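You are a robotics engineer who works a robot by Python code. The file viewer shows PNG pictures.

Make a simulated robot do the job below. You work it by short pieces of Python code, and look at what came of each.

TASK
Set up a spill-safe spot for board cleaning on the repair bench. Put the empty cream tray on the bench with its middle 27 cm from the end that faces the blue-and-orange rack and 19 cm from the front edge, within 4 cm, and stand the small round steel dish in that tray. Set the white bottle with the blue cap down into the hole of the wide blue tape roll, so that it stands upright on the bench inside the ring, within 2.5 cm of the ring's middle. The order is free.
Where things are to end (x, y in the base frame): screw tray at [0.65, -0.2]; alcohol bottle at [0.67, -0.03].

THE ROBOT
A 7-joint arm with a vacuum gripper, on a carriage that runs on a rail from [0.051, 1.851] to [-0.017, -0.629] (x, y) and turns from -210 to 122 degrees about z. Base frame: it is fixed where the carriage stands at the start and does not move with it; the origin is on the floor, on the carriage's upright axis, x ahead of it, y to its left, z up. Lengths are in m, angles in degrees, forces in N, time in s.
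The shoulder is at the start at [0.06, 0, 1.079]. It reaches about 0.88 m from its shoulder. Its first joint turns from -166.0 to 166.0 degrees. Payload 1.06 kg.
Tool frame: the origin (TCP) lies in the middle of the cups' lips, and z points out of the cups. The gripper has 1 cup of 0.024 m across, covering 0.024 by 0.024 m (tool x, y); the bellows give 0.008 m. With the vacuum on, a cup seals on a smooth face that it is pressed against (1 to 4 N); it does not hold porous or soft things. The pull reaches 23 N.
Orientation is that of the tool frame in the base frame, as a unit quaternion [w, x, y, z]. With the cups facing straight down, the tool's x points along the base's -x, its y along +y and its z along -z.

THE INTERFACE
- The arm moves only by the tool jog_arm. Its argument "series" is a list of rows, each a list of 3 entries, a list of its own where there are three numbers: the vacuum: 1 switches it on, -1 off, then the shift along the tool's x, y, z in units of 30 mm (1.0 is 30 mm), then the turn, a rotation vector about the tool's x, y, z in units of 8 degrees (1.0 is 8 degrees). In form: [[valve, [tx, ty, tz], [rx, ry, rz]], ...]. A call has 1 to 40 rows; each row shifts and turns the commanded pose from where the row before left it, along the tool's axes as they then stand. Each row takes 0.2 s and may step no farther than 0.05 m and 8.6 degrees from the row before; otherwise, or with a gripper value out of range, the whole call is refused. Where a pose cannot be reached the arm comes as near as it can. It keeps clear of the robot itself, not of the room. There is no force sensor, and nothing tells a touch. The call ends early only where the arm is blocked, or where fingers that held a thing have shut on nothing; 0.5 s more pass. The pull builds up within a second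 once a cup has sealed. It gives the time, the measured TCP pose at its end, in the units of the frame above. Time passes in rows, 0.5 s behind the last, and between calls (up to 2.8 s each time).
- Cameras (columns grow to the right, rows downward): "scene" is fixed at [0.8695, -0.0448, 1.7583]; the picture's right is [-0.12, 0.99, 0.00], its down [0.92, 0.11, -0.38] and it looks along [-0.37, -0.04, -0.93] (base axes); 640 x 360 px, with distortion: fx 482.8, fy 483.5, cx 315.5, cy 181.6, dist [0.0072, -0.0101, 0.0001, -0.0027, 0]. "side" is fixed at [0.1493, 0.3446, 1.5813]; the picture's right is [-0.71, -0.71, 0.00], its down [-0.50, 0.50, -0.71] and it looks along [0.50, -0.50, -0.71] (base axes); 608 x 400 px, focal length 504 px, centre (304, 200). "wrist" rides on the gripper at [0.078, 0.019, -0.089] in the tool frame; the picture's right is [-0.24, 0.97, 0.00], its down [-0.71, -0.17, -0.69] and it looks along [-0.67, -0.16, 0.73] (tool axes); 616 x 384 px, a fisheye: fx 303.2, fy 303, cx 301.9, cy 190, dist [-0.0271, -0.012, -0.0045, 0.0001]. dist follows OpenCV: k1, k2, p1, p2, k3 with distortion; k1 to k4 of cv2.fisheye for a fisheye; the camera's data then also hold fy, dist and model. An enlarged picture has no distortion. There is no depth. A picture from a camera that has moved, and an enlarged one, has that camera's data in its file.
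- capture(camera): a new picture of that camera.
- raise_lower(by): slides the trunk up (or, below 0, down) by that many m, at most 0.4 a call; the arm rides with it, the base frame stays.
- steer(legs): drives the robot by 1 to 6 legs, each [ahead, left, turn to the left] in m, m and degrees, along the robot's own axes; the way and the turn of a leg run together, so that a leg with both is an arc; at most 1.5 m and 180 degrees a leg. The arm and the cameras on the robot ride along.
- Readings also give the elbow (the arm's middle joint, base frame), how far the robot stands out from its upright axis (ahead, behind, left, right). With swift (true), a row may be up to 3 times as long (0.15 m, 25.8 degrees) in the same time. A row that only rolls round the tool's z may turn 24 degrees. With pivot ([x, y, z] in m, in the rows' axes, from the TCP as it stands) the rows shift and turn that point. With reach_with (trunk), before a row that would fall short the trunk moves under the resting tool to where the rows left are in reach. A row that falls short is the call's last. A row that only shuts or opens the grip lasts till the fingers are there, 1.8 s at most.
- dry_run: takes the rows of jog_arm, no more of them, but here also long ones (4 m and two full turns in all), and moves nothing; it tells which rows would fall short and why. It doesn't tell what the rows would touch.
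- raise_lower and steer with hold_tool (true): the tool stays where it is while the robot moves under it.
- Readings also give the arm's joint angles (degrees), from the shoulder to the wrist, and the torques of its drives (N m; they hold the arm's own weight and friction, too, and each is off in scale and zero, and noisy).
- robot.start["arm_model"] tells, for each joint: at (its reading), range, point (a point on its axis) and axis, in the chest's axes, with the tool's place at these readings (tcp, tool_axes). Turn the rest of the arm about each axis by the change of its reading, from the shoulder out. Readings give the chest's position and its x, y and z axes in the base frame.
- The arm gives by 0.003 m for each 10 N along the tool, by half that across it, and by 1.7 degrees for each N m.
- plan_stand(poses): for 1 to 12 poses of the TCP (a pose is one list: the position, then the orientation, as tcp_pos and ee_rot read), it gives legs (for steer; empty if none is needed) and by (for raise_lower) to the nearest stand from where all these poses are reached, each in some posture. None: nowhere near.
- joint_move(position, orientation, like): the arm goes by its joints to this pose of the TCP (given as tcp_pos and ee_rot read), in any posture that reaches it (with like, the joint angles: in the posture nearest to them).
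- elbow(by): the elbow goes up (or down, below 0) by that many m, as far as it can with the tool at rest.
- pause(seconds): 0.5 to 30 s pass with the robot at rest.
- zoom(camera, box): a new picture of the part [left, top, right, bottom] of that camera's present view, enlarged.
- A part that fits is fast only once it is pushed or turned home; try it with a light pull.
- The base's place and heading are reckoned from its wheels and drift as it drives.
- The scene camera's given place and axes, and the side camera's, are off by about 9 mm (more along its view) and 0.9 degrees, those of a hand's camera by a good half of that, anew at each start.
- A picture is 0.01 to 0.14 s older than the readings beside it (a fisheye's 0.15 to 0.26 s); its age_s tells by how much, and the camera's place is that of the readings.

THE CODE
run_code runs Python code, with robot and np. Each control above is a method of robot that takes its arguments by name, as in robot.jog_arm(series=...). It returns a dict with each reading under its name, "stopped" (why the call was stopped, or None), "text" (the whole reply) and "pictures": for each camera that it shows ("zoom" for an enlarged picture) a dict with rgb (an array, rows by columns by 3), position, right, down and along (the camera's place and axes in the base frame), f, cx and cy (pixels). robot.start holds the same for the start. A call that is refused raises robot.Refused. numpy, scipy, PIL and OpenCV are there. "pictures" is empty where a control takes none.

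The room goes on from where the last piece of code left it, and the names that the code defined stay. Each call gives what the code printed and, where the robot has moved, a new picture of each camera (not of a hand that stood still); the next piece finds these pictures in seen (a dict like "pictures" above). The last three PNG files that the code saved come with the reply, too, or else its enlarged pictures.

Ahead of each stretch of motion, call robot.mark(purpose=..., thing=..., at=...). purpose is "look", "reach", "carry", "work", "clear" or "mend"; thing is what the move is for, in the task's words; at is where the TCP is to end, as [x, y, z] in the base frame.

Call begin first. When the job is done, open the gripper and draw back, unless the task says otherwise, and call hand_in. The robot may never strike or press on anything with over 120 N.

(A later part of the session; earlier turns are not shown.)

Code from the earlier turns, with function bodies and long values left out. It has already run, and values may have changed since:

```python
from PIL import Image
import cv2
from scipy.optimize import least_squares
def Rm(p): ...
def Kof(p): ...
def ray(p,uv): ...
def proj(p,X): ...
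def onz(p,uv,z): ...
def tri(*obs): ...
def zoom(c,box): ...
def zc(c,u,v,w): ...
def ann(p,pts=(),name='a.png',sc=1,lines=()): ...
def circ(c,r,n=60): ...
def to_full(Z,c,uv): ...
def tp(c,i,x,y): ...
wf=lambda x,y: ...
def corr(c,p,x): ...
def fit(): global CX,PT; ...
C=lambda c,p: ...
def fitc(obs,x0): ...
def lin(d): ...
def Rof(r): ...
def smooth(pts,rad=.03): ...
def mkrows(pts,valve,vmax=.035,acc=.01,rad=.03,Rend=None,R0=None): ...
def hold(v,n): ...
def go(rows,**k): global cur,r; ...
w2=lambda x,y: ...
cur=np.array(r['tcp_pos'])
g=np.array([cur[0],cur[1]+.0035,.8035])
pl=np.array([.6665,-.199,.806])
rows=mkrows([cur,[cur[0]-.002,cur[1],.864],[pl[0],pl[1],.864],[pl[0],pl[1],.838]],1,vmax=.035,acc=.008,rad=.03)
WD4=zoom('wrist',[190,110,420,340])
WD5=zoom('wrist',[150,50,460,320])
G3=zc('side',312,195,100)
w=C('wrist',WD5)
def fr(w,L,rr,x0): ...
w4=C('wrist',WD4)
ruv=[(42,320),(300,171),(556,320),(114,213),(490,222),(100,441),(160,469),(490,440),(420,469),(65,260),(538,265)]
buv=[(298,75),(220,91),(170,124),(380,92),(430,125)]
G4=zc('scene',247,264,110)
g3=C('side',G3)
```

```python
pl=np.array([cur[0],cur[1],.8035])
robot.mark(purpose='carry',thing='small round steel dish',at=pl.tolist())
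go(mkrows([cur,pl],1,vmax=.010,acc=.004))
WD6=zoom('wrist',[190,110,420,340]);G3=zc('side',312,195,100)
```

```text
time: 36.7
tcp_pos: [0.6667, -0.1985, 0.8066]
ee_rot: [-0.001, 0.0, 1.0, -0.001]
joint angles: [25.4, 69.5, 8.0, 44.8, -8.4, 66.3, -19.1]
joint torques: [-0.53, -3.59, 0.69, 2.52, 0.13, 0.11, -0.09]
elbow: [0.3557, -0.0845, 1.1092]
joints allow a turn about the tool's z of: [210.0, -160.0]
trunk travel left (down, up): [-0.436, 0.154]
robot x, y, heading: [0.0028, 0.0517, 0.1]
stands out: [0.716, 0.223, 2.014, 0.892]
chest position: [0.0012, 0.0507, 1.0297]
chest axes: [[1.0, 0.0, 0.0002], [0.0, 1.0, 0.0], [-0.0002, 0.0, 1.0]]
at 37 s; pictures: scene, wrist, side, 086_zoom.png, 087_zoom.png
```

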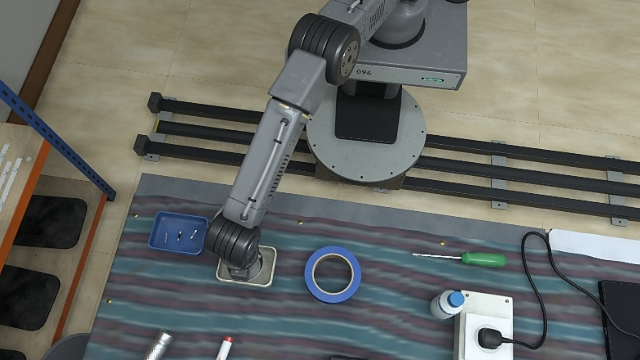

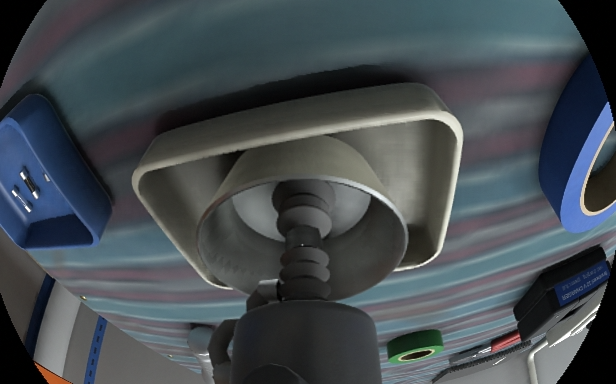

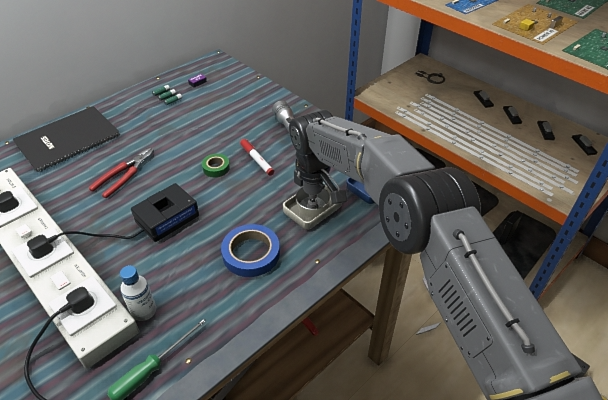

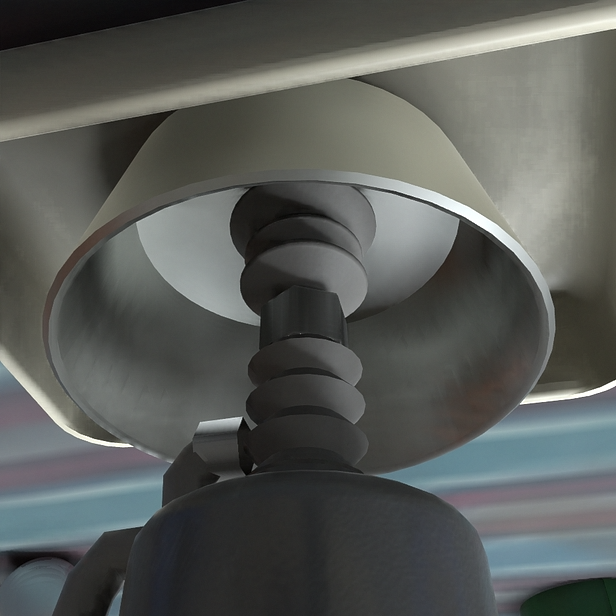

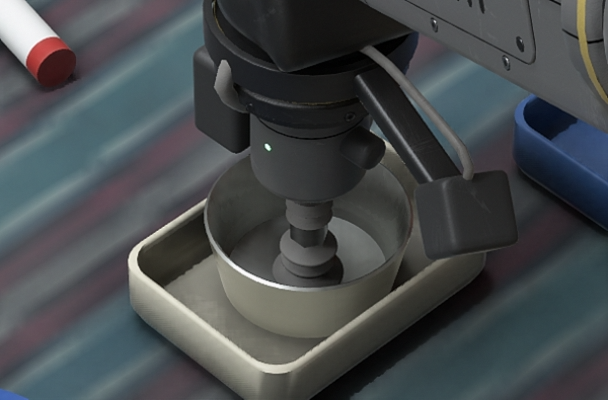

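```python
up=np.array([cur[0],cur[1],.86])
robot.mark(purpose='clear',thing='small round steel dish',at=up.tolist())
go(hold(-1,3)+mkrows([cur,up],-1,vmax=.025,acc=.007))
robot.mark(purpose='reach',thing='white bottle with the blue cap',at=[.705,.195,.915])
rows=mkrows([cur,[.675,-.12,.925],[.70,.16,.955],[.705,.195,.937]],-1,vmax=.045,acc=.012,rad=.05)
d=robot.dry_run(series=rows+[lin([0,0,-.025]),lin([-.003,-.003,.055])]);print(len(rows),d['text'])
if 'every row' in d['text']: go(rows)
```

```text
time: 39.4
tcp_pos: [0.6657, -0.196, 0.8586]
ee_rot: [-0.001, 0.0, 1.0, -0.001]
joint angles: [26.3, 64.8, 10.7, 45.5, -10.4, 70.6, -18.2]
joint torques: [-0.04, -19.57, 1.68, -5.45, 0.08, 0.08, -0.07]
elbow: [0.3474, -0.0841, 1.1348]
joints allow a turn about the tool's z of: [200.0, -160.0]
trunk travel left (down, up): [-0.436, 0.154]
robot x, y, heading: [0.0028, 0.0517, 0.1]
stands out: [0.714, 0.223, 2.014, 0.892]
chest position: [0.0014, 0.0507, 1.03]
chest axes: [[1.0, 0.0, -0.0001], [0.0, 1.0, 0.0], [0.0001, 0.0, 1.0]]
13 every row is in reach
time: 42.4
tcp_pos: [0.7053, 0.1929, 0.936]
ee_rot: [-0.001, 0.0, 1.0, -0.001]
joint angles: [-9.2, 63.3, 10.8, 35.4, -9.8, 82.1, 15.5]
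joint torques: [-0.06, -19.67, 1.53, -5.59, 0.13, 0.08, -0.11]
elbow: [0.3669, 0.1077, 1.1446]
joints allow a turn about the tool's z of: [160.0, -190.0]
trunk travel left (down, up): [-0.436, 0.154]
robot x, y, heading: [0.0028, 0.0517, 0.1]
stands out: [0.752, 0.223, 2.014, 0.892]
chest position: [0.0014, 0.0506, 1.03]
chest axes: [[1.0, 0.0, 0.0], [0.0, 1.0, 0.0], [0.0, 0.0, 1.0]]
at 42 s; pictures: scene, wrist, side
```

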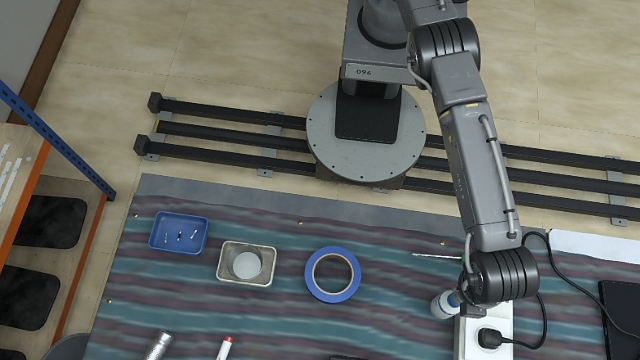

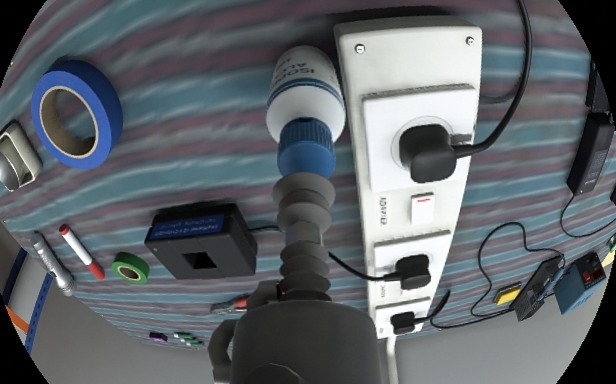

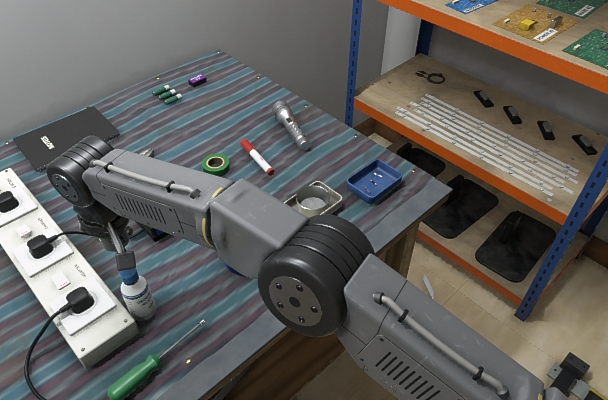

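```python
P6=dict(seen);cur6=cur.copy()
WB=zoom('wrist',[250,105,360,220]);B3=zc('side',122,262,100);B4=zc('scene',460,300,106)
Image.fromarray(WB['rgb']).save('a.png')
ann(C('side',B3),[cur],'b.png',lines=[circ(cur,.0125),circ(PT['cap'],.0126)])
ann(C('scene',B4),[cur],'c.png',lines=[circ(cur,.0125),circ(PT['cap'],.0126)])
```

```text
at 42 s; pictures: a.png, b.png, c.png
```

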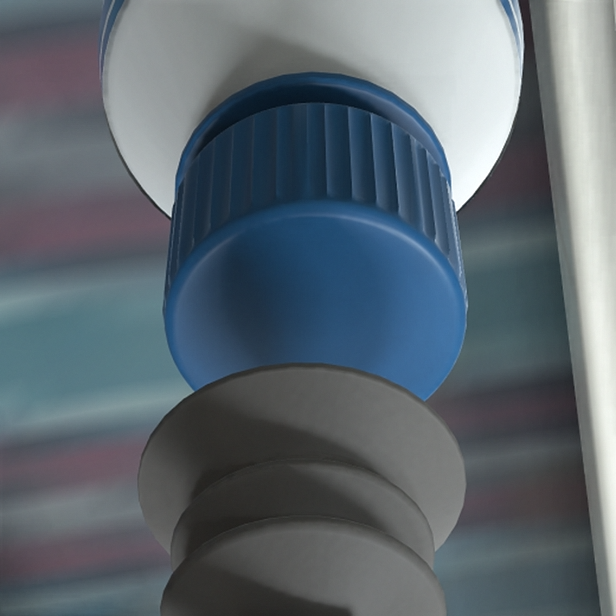

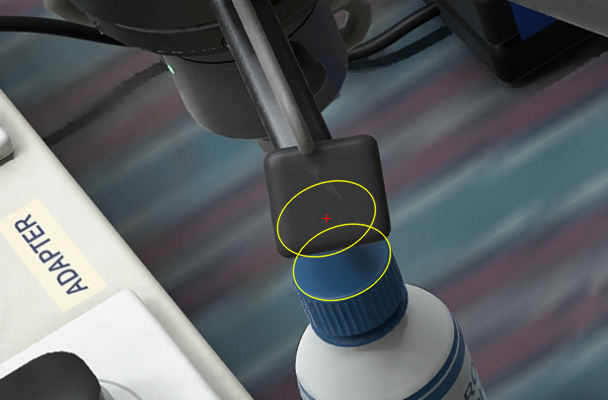

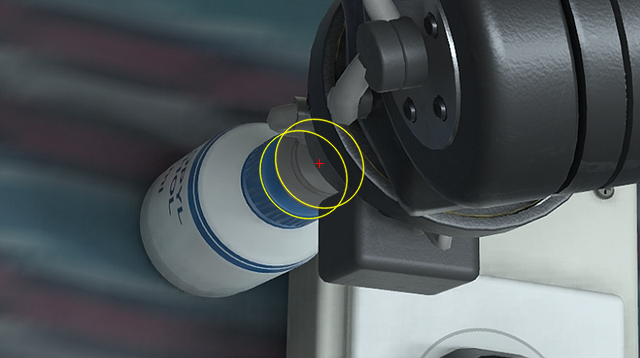

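```python
wb=C('wrist',WB)
luv=[(137,480),(300,363),(467,483),(195,391),(425,402),(160,420),(452,432),(245,370),(360,370),(150,527),(452,530)]
cuv=[(163,318),(467,320),(320,200),(195,390),(426,399),(175,365),(455,365),(200,243),(435,245),(260,209),(380,208)]
for rr in (.012,.0125): print('lip',rr,fr(wb,luv,rr,cur),fr(wb,luv,rr,cur)[0]-cur)
for rr in (.0126,.013,.0135): print('cap',rr,fr(wb,cuv,rr,PT['cap']))
print(WB['position']-cur, wb['position']-cur)
im=cv2.resize(B4['rgb'][100:250,215:365],None,fx=5,fy=5,interpolation=cv2.INTER_CUBIC)
Image.fromarray(np.clip(im*1.6,0,255).astype(np.uint8)).save('a.png')
```

```text
lip 0.012 (array([0.7005, 0.1946, 0.9413]), np.float64(5.716273286836965e-05)) [-0.0048  0.0017  0.0053]
lip 0.0125 (array([0.7038, 0.1938, 0.9379]), np.float64(5.954451288923274e-05)) [-0.0015  0.0009  0.0019]
cap 0.0126 (array([0.7024, 0.1955, 0.9202]), np.float64(0.00015569976509349596))
cap 0.013 (array([0.7049, 0.1949, 0.917 ]), np.float64(0.00016064261517630476))
cap 0.0135 (array([0.708 , 0.1942, 0.9129]), np.float64(0.00016682117847868598))
[-0.0791  0.0194  0.0873] [-0.0823  0.0199  0.0869]
at 42 s; pictures: a.png
```

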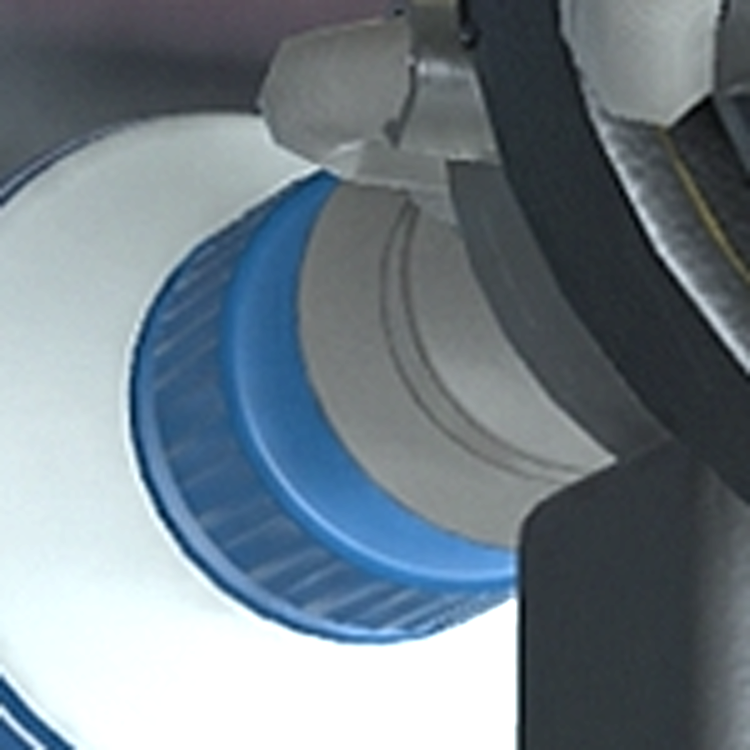

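```python
robot.mark(purpose='reach',thing='white bottle with the blue cap',at=[.705,.194,.913])
go(mkrows([cur,cur+[-.0002,.0011,-.0155]],-1,vmax=.008,acc=.005))
WB2=zoom('wrist',[250,105,360,220]);B5=zc('scene',460,300,106)
Image.fromarray(WB2['rgb']).save('a.png')
im=cv2.resize(B5['rgb'][100:250,215:365],None,fx=5,fy=5,interpolation=cv2.INTER_CUBIC)
Image.fromarray(np.clip(im*1.6,0,255).astype(np.uint8)).save('b.png')
```

```text
time: 43.4
tcp_pos: [0.7062, 0.1948, 0.9197]
ee_rot: [-0.001, 0.0, 1.0, -0.001]
joint angles: [-9.1, 63.7, 10.7, 37.1, -9.8, 80.0, 15.7]
joint torques: [0.38, -20.15, 1.49, -5.35, 0.11, 0.01, -0.12]
elbow: [0.3676, 0.1072, 1.1444]
joints allow a turn about the tool's z of: [160.0, -200.0]
trunk travel left (down, up): [-0.436, 0.154]
robot x, y, heading: [0.0028, 0.0517, 0.1]
stands out: [0.752, 0.223, 2.014, 0.892]
chest position: [0.0014, 0.0507, 1.03]
chest axes: [[1.0, 0.0, 0.0], [0.0, 1.0, 0.0], [0.0, 0.0, 1.0]]
at 43 s; pictures: scene, wrist, side, a.png, b.png
```

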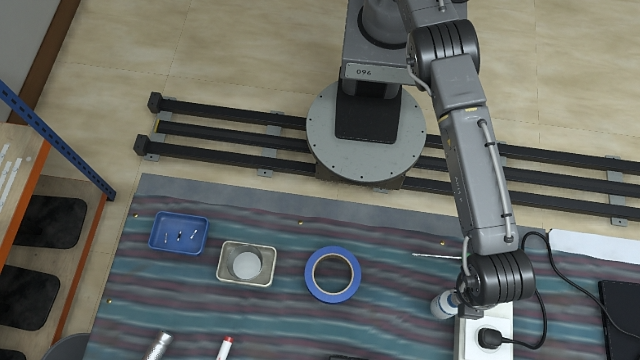

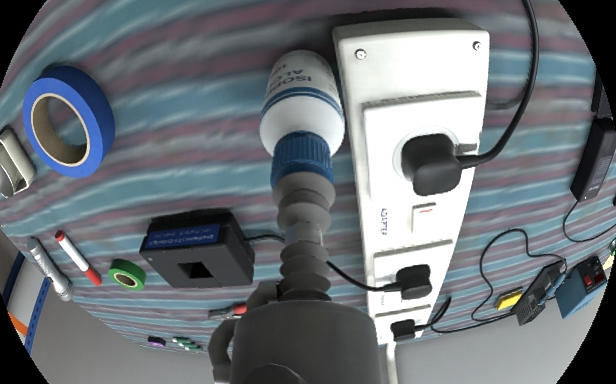

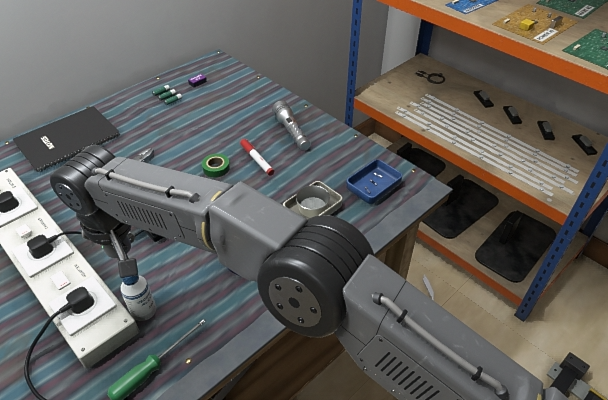

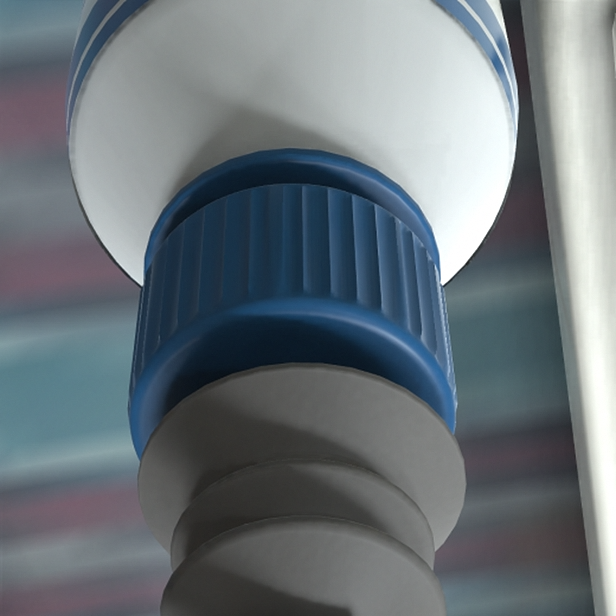

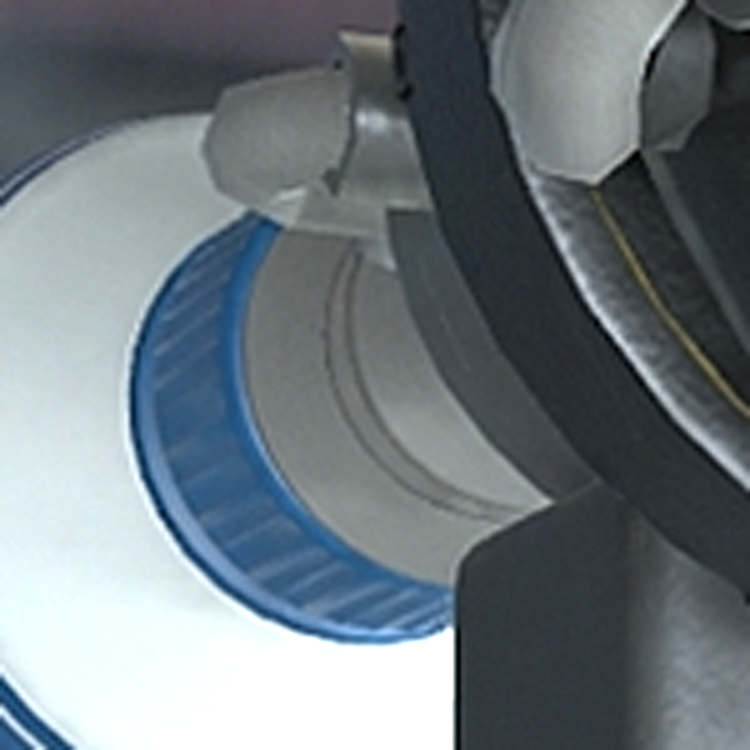

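```python
g=cur+[-.0009,-.0003,-.0078]
robot.mark(purpose='reach',thing='white bottle with the blue cap',at=g.tolist())
rows=mkrows([cur,cur+[-.0009,-.0003,-.003],g],-1,vmax=.004,acc=.004,rad=.001)
go(rows+hold(1,4))
WB3=zoom('wrist',[250,105,360,220]);B6=zc('side',130,290,110)
```

```text
time: 45.4
tcp_pos: [0.7047, 0.1935, 0.9128]
ee_rot: [0.0, 0.001, 1.0, 0.0]
joint angles: [-9.1, 63.8, 10.7, 38.0, -9.8, 78.9, 15.8]
joint torques: [-0.21, -4.65, 0.68, 2.44, 0.14, 0.21, -0.07]
elbow: [0.3695, 0.1063, 1.1408]
joints allow a turn about the tool's z of: [160.0, -200.0]
trunk travel left (down, up): [-0.436, 0.154]
robot x, y, heading: [0.0028, 0.0517, 0.1]
stands out: [0.752, 0.223, 2.014, 0.892]
chest position: [0.0013, 0.0507, 1.03]
chest axes: [[1.0, 0.0, 0.0001], [0.0, 1.0, 0.0], [-0.0001, 0.0, 1.0]]
at 45 s; pictures: scene, wrist, side, 101_zoom.png, 102_zoom.png
```

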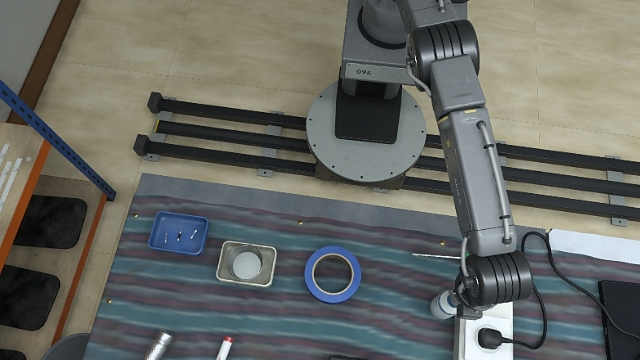

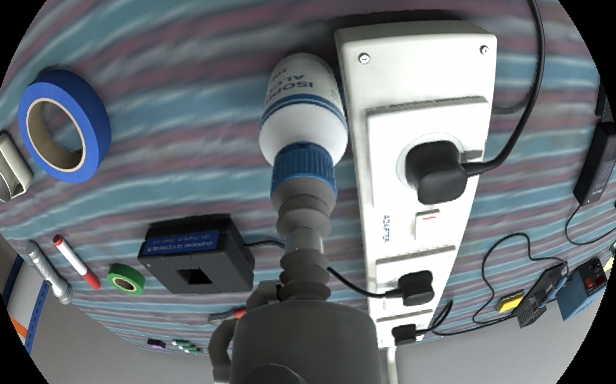

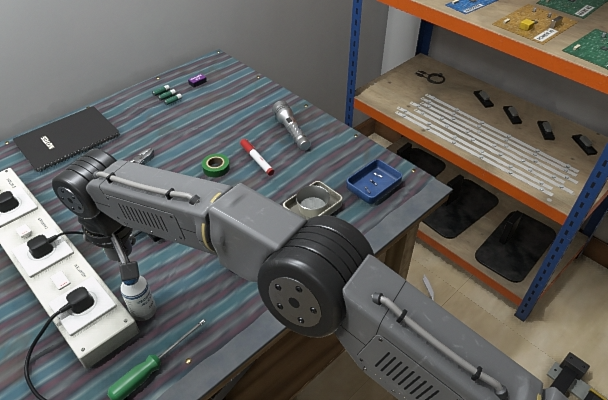

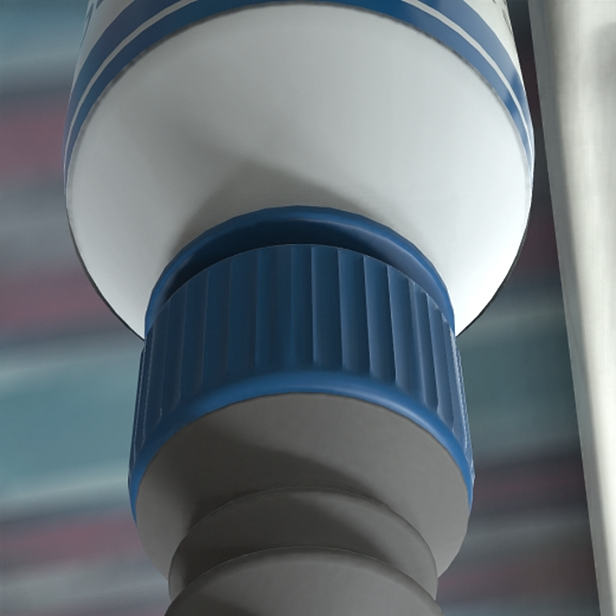

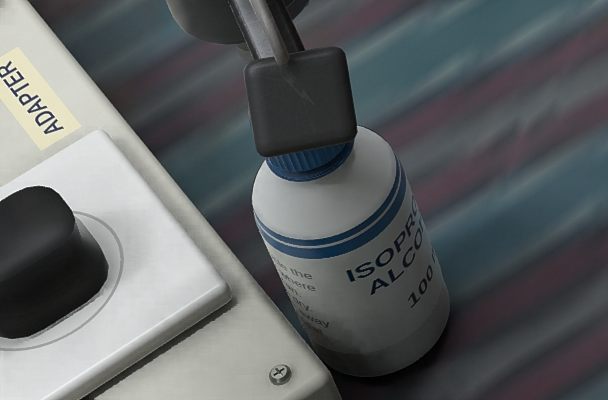

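```python
zpick=cur[2];cur7=cur.copy()
robot.mark(purpose='carry',thing='white bottle with the blue cap',at=[.667,-.026,.912])
go(mkrows([cur,cur+[0,-.002,.032]],1,vmax=.015,acc=.005))
WB4=zoom('wrist',[250,105,360,220]);B6=zc('side',130,285,120)
```

```text
time: 46.7
tcp_pos: [0.7044, 0.1929, 0.9445]
ee_rot: [-0.001, 0.0, 1.0, -0.001]
joint angles: [-9.1, 62.4, 10.6, 35.3, -9.5, 82.9, 15.3]
joint torques: [0.0, -5.96, 0.71, 1.36, 0.17, 0.21, -0.13]
elbow: [0.3702, 0.1074, 1.1496]
joints allow a turn about the tool's z of: [160.0, -190.0]
trunk travel left (down, up): [-0.436, 0.154]
robot x, y, heading: [0.0028, 0.0517, 0.1]
stands out: [0.751, 0.223, 2.014, 0.892]
chest position: [0.0014, 0.0507, 1.03]
chest axes: [[1.0, 0.0, -0.0001], [0.0, 1.0, 0.0], [0.0001, 0.0, 1.0]]
at 47 s; pictures: scene, wrist, side, 105_zoom.png, 106_zoom.png
```

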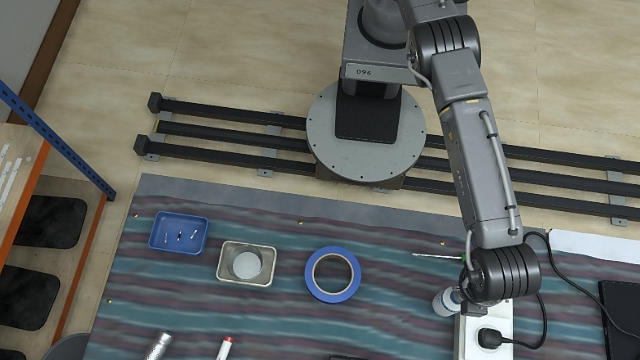

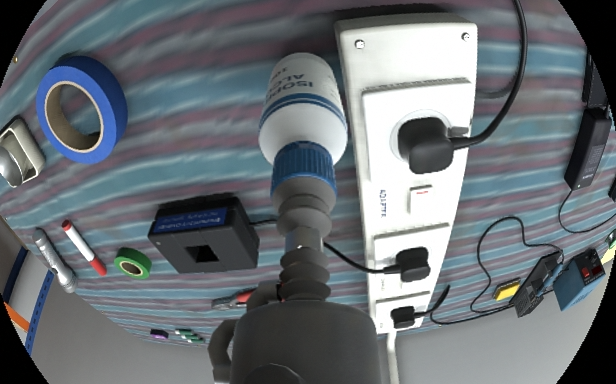

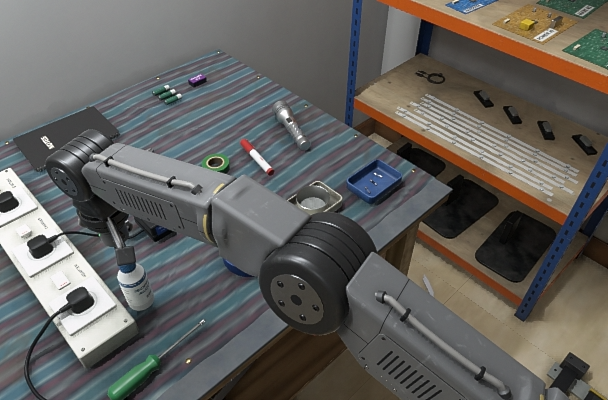

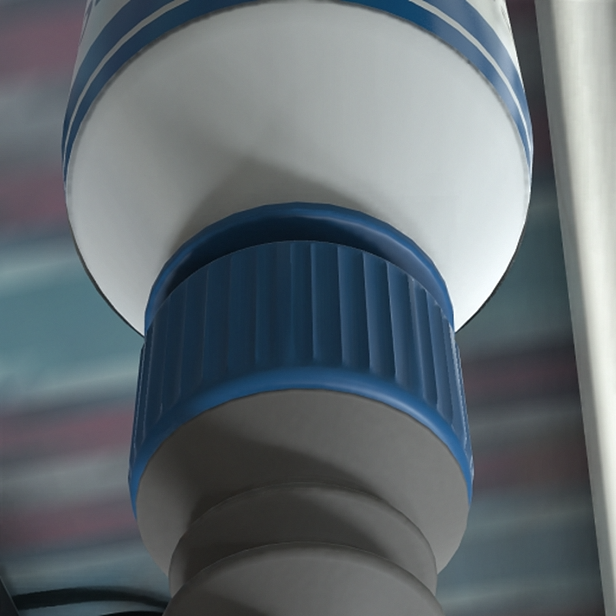

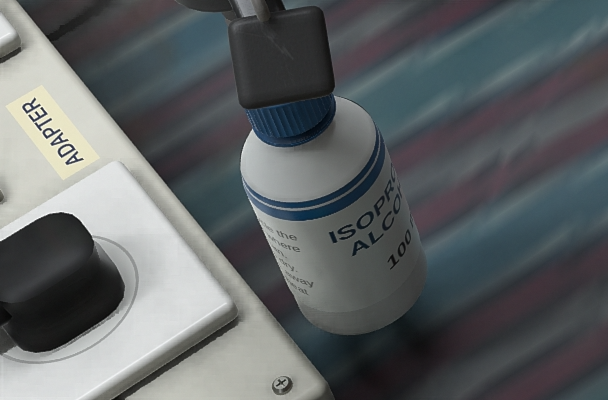

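```python
pl=np.array([.667,-.0255,zpick])
robot.mark(purpose='carry',thing='white bottle with the blue cap',at=pl.tolist())
go(mkrows([cur,[.697,.15,.968],[pl[0],pl[1],.968],[pl[0],pl[1],.949]],1,vmax=.025,acc=.005,rad=.03))
B7=zc('side',246,230,120);B8=zc('scene',333,274,120)
ann(C('side',B7),[cur],'a.png',lines=[circ(PT['tape'],.0376),circ([*PT['tape'][:2],.8+cur[2]-zpick],.021)])
WB5=zoom('wrist',[210,0,400,190]);ann(C('wrist',WB5),[cur],'b.png',lines=[circ(PT['tape'],.0376),circ([*PT['tape'][:2],.8+cur[2]-zpick],.021)])
```

```text
time: 50.1
tcp_pos: [0.6673, -0.0258, 0.9504]
ee_rot: [-0.001, 0.001, 1.0, -0.001]
joint angles: [13.3, 48.4, 11.7, 60.7, -9.3, 71.8, -2.4]
joint torques: [-0.21, -5.52, 0.88, 1.47, 0.15, 0.27, -0.05]
elbow: [0.3266, -0.0073, 1.2232]
joints allow a turn about the tool's z of: [190.0, -190.0]
trunk travel left (down, up): [-0.436, 0.154]
robot x, y, heading: [0.0028, 0.0517, 0.1]
stands out: [0.708, 0.223, 2.014, 0.892]
chest position: [0.0014, 0.0507, 1.0297]
chest axes: [[1.0, 0.0, -0.0001], [0.0, 1.0, 0.0], [0.0001, 0.0, 1.0]]
at 50 s; pictures: scene, wrist, side, a.png, b.png
```

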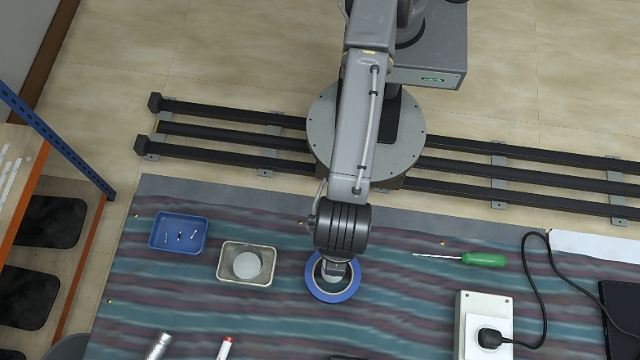

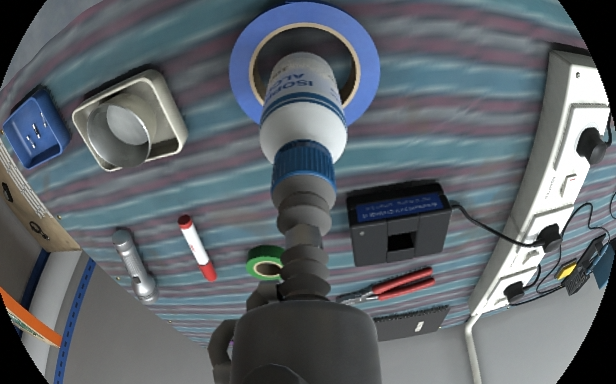

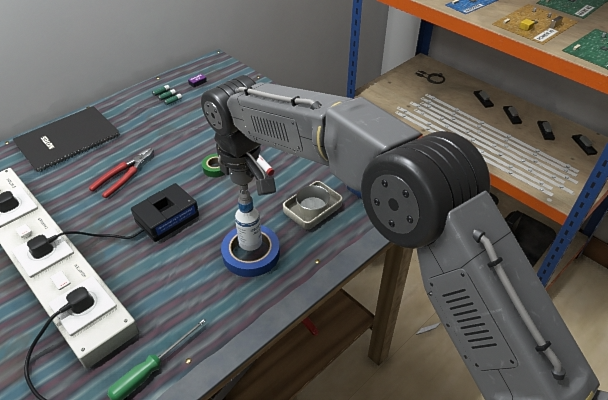

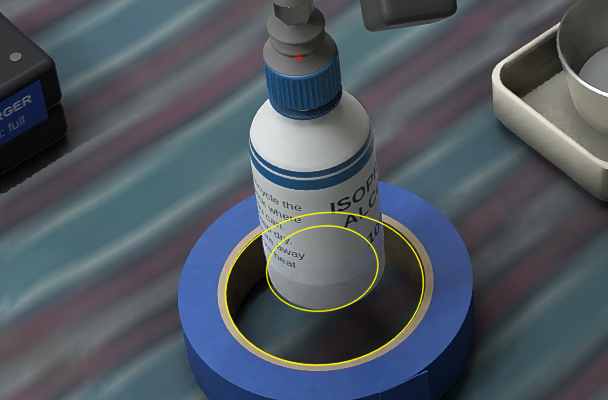

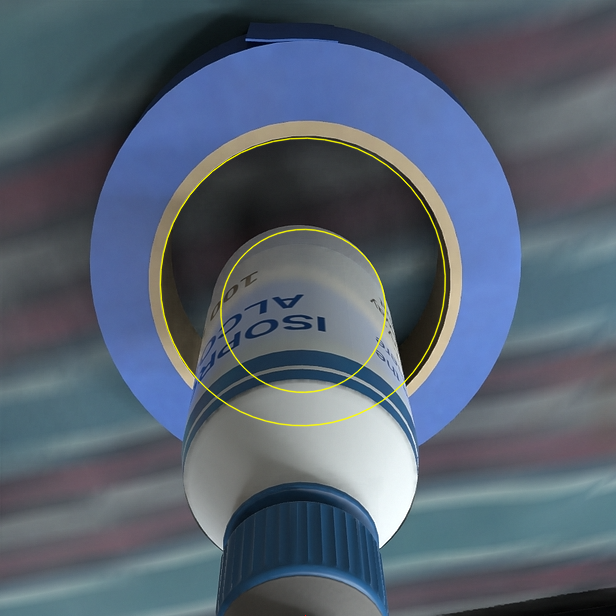

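```python
pl=np.array([cur[0],cur[1]+.0005,zpick-.0008])
robot.mark(purpose='carry',thing='white bottle with the blue cap',at=pl.tolist())
go(mkrows([cur,pl],1,vmax=.011,acc=.004))
WB6=zoom('wrist',[250,105,360,220]);B7=zc('side',246,232,130)
```

```text
time: 51.8
tcp_pos: [0.6679, -0.0261, 0.9148]
ee_rot: [0.0, 0.001, 1.0, 0.0]
joint angles: [13.2, 50.4, 11.3, 63.2, -9.5, 67.3, -2.2]
joint torques: [0.62, -0.17, 0.22, 4.38, 0.11, -0.1, -0.16]
elbow: [0.3325, -0.0032, 1.2118]
joints allow a turn about the tool's z of: [190.0, -190.0]
trunk travel left (down, up): [-0.436, 0.154]
robot x, y, heading: [0.0028, 0.0517, 0.1]
stands out: [0.707, 0.223, 2.014, 0.892]
chest position: [0.0009, 0.0507, 1.0298]
chest axes: [[1.0, 0.0, 0.0005], [0.0, 1.0, -0.0001], [-0.0005, 0.0001, 1.0]]
at 52 s; pictures: scene, wrist, side, 114_zoom.png, 115_zoom.png
```

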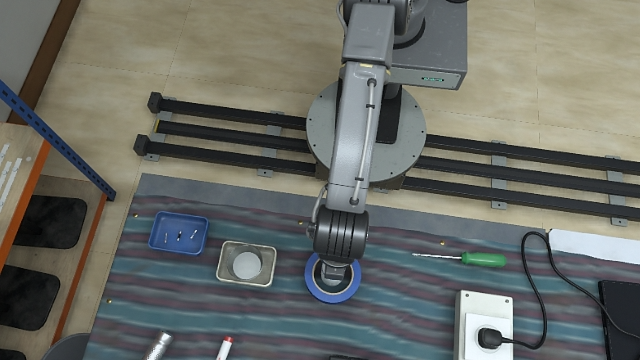

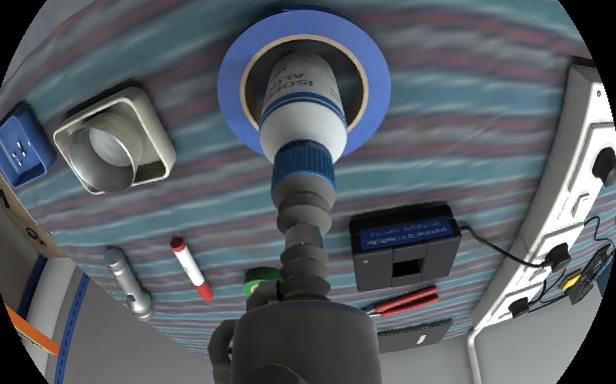

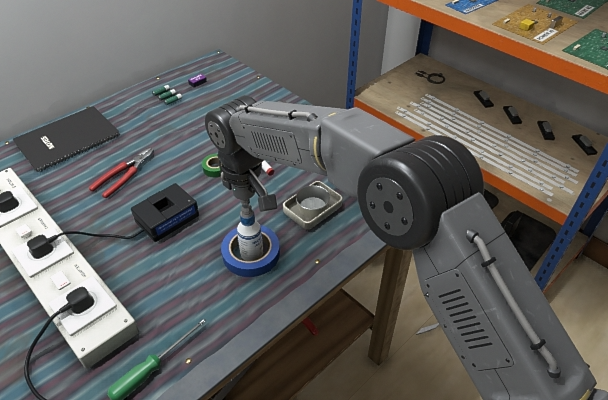

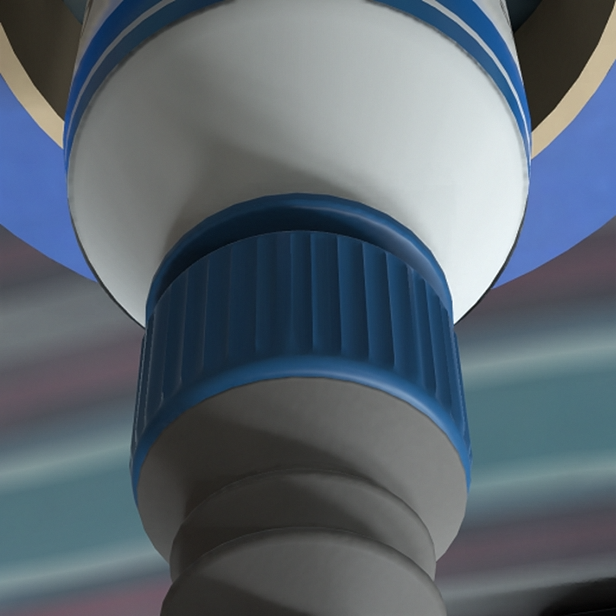

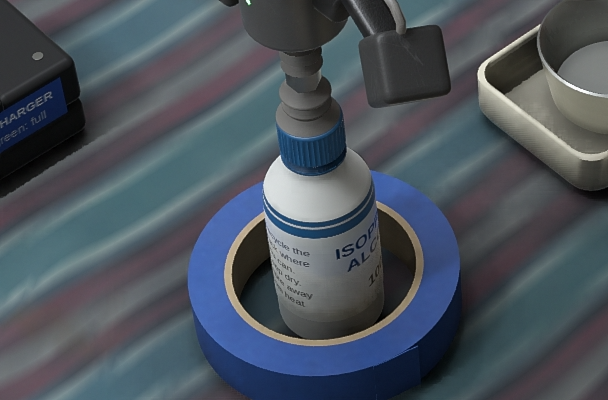

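```python
end=np.array([.52,-.026,1.01])
robot.mark(purpose='clear',thing='white bottle with the blue cap',at=end.tolist())
go(hold(-1,4)+mkrows([cur,cur+[0,0,.07],end],-1,vmax=.035,acc=.005,rad=.035))
F1=zoom('scene',[200,225,380,326]);F2=zoom('side',[205,175,365,280])
```

```text
time: 56.1
tcp_pos: [0.5212, -0.0252, 1.0064]
ee_rot: [0.0, 0.001, 1.0, 0.0]
joint angles: [19.5, 18.8, 12.3, 98.9, -4.5, 62.7, -5.8]
joint torques: [0.11, -11.89, 1.17, -5.0, 0.15, 0.09, -0.08]
elbow: [0.1953, 0.0084, 1.3336]
joints allow a turn about the tool's z of: [190.0, -210.0]
trunk travel left (down, up): [-0.436, 0.154]
robot x, y, heading: [0.0028, 0.0517, 0.1]
stands out: [0.564, 0.223, 2.014, 0.892]
chest position: [0.0014, 0.0507, 1.0297]
chest axes: [[1.0, 0.0, -0.0001], [0.0, 1.0, 0.0], [0.0001, 0.0, 1.0]]
at 56 s; pictures: scene, wrist, side, 118_zoom.png, 119_zoom.png
```

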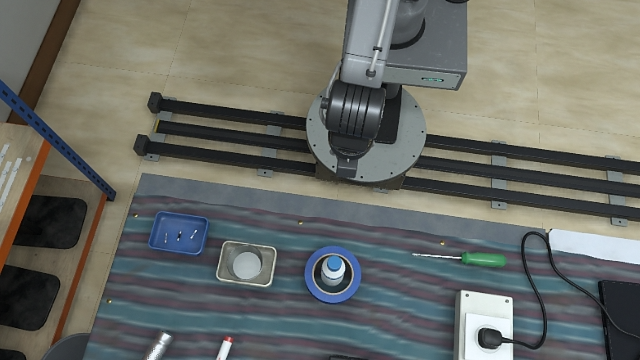

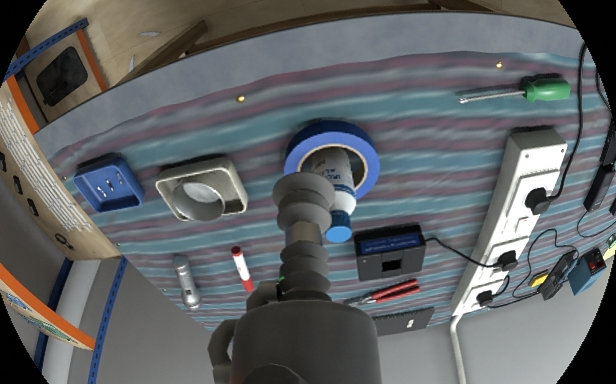

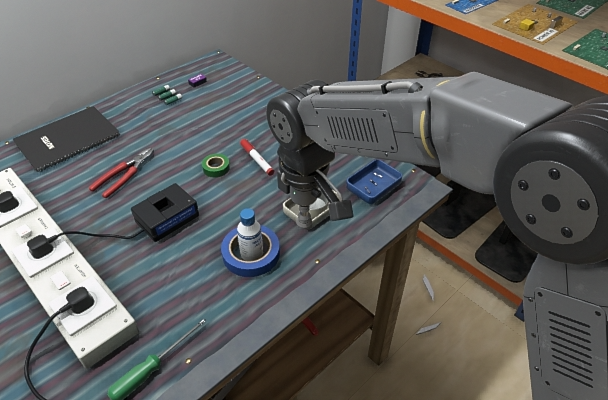

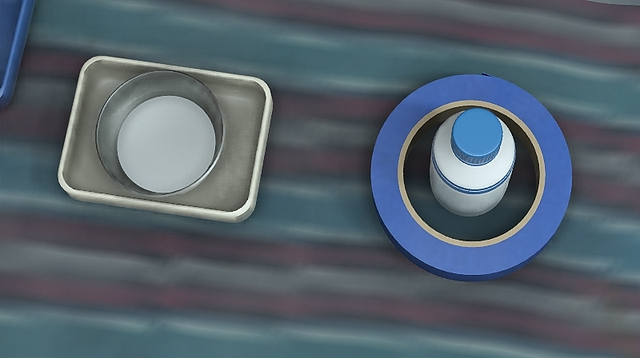

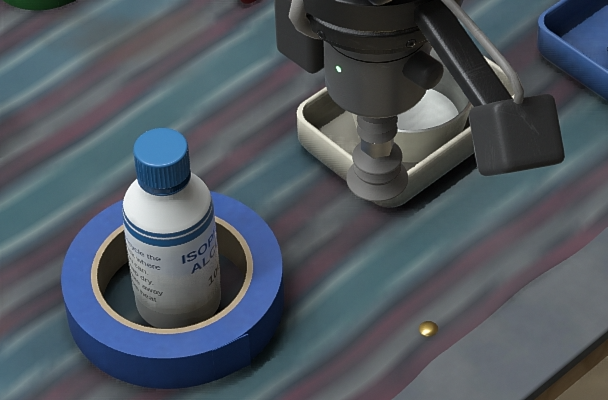

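```python
f1,f2=C('scene',F1),C('side',F2);S=C('scene',seen['scene'])
tm=np.mean([onz(f1,uv,.8258) for uv in [(88,61),(266,83),(245,212),(63,187)]],axis=0)
c0,c1,c2=[onz(S,uv,.799)[:2] for uv in [(142,173),(450,213),(83,360)]]
dl=lambda p,a,b:abs((b-a)[0]*(p-a)[1]-(b-a)[1]*(p-a)[0])/np.linalg.norm(b-a)
print('tray',tm,'front',dl(tm[:2],c0,c1),'end',dl(tm[:2],c0,c2),'to given',np.linalg.norm(tm[:2]-[.65,-.2]))
print('dish',onz(f1,(160,133),.839))
cp=tri((f1,(477,131)),(f2,(161,147)));rg=onz(f1,(471,173),.8265);print('cap',cp,'ring',rg,np.linalg.norm(cp[0][:2]-rg[:2]))
```

```text
tray [ 0.6663 -0.1984  0.8258] front 0.17114059625487094 end 0.2709208234587074 to given 0.0163513855997031
dish [ 0.6685 -0.1995  0.839 ]
cap (array([ 0.6658, -0.0271,  0.918 ]), [0.0001, 0.0001]) ring [ 0.6678 -0.0263  0.8265] 0.002141508760326386
at 56 s; pictures: none, as the robot has not moved
```

Request:
hand_in()

```text
Handed in.
```

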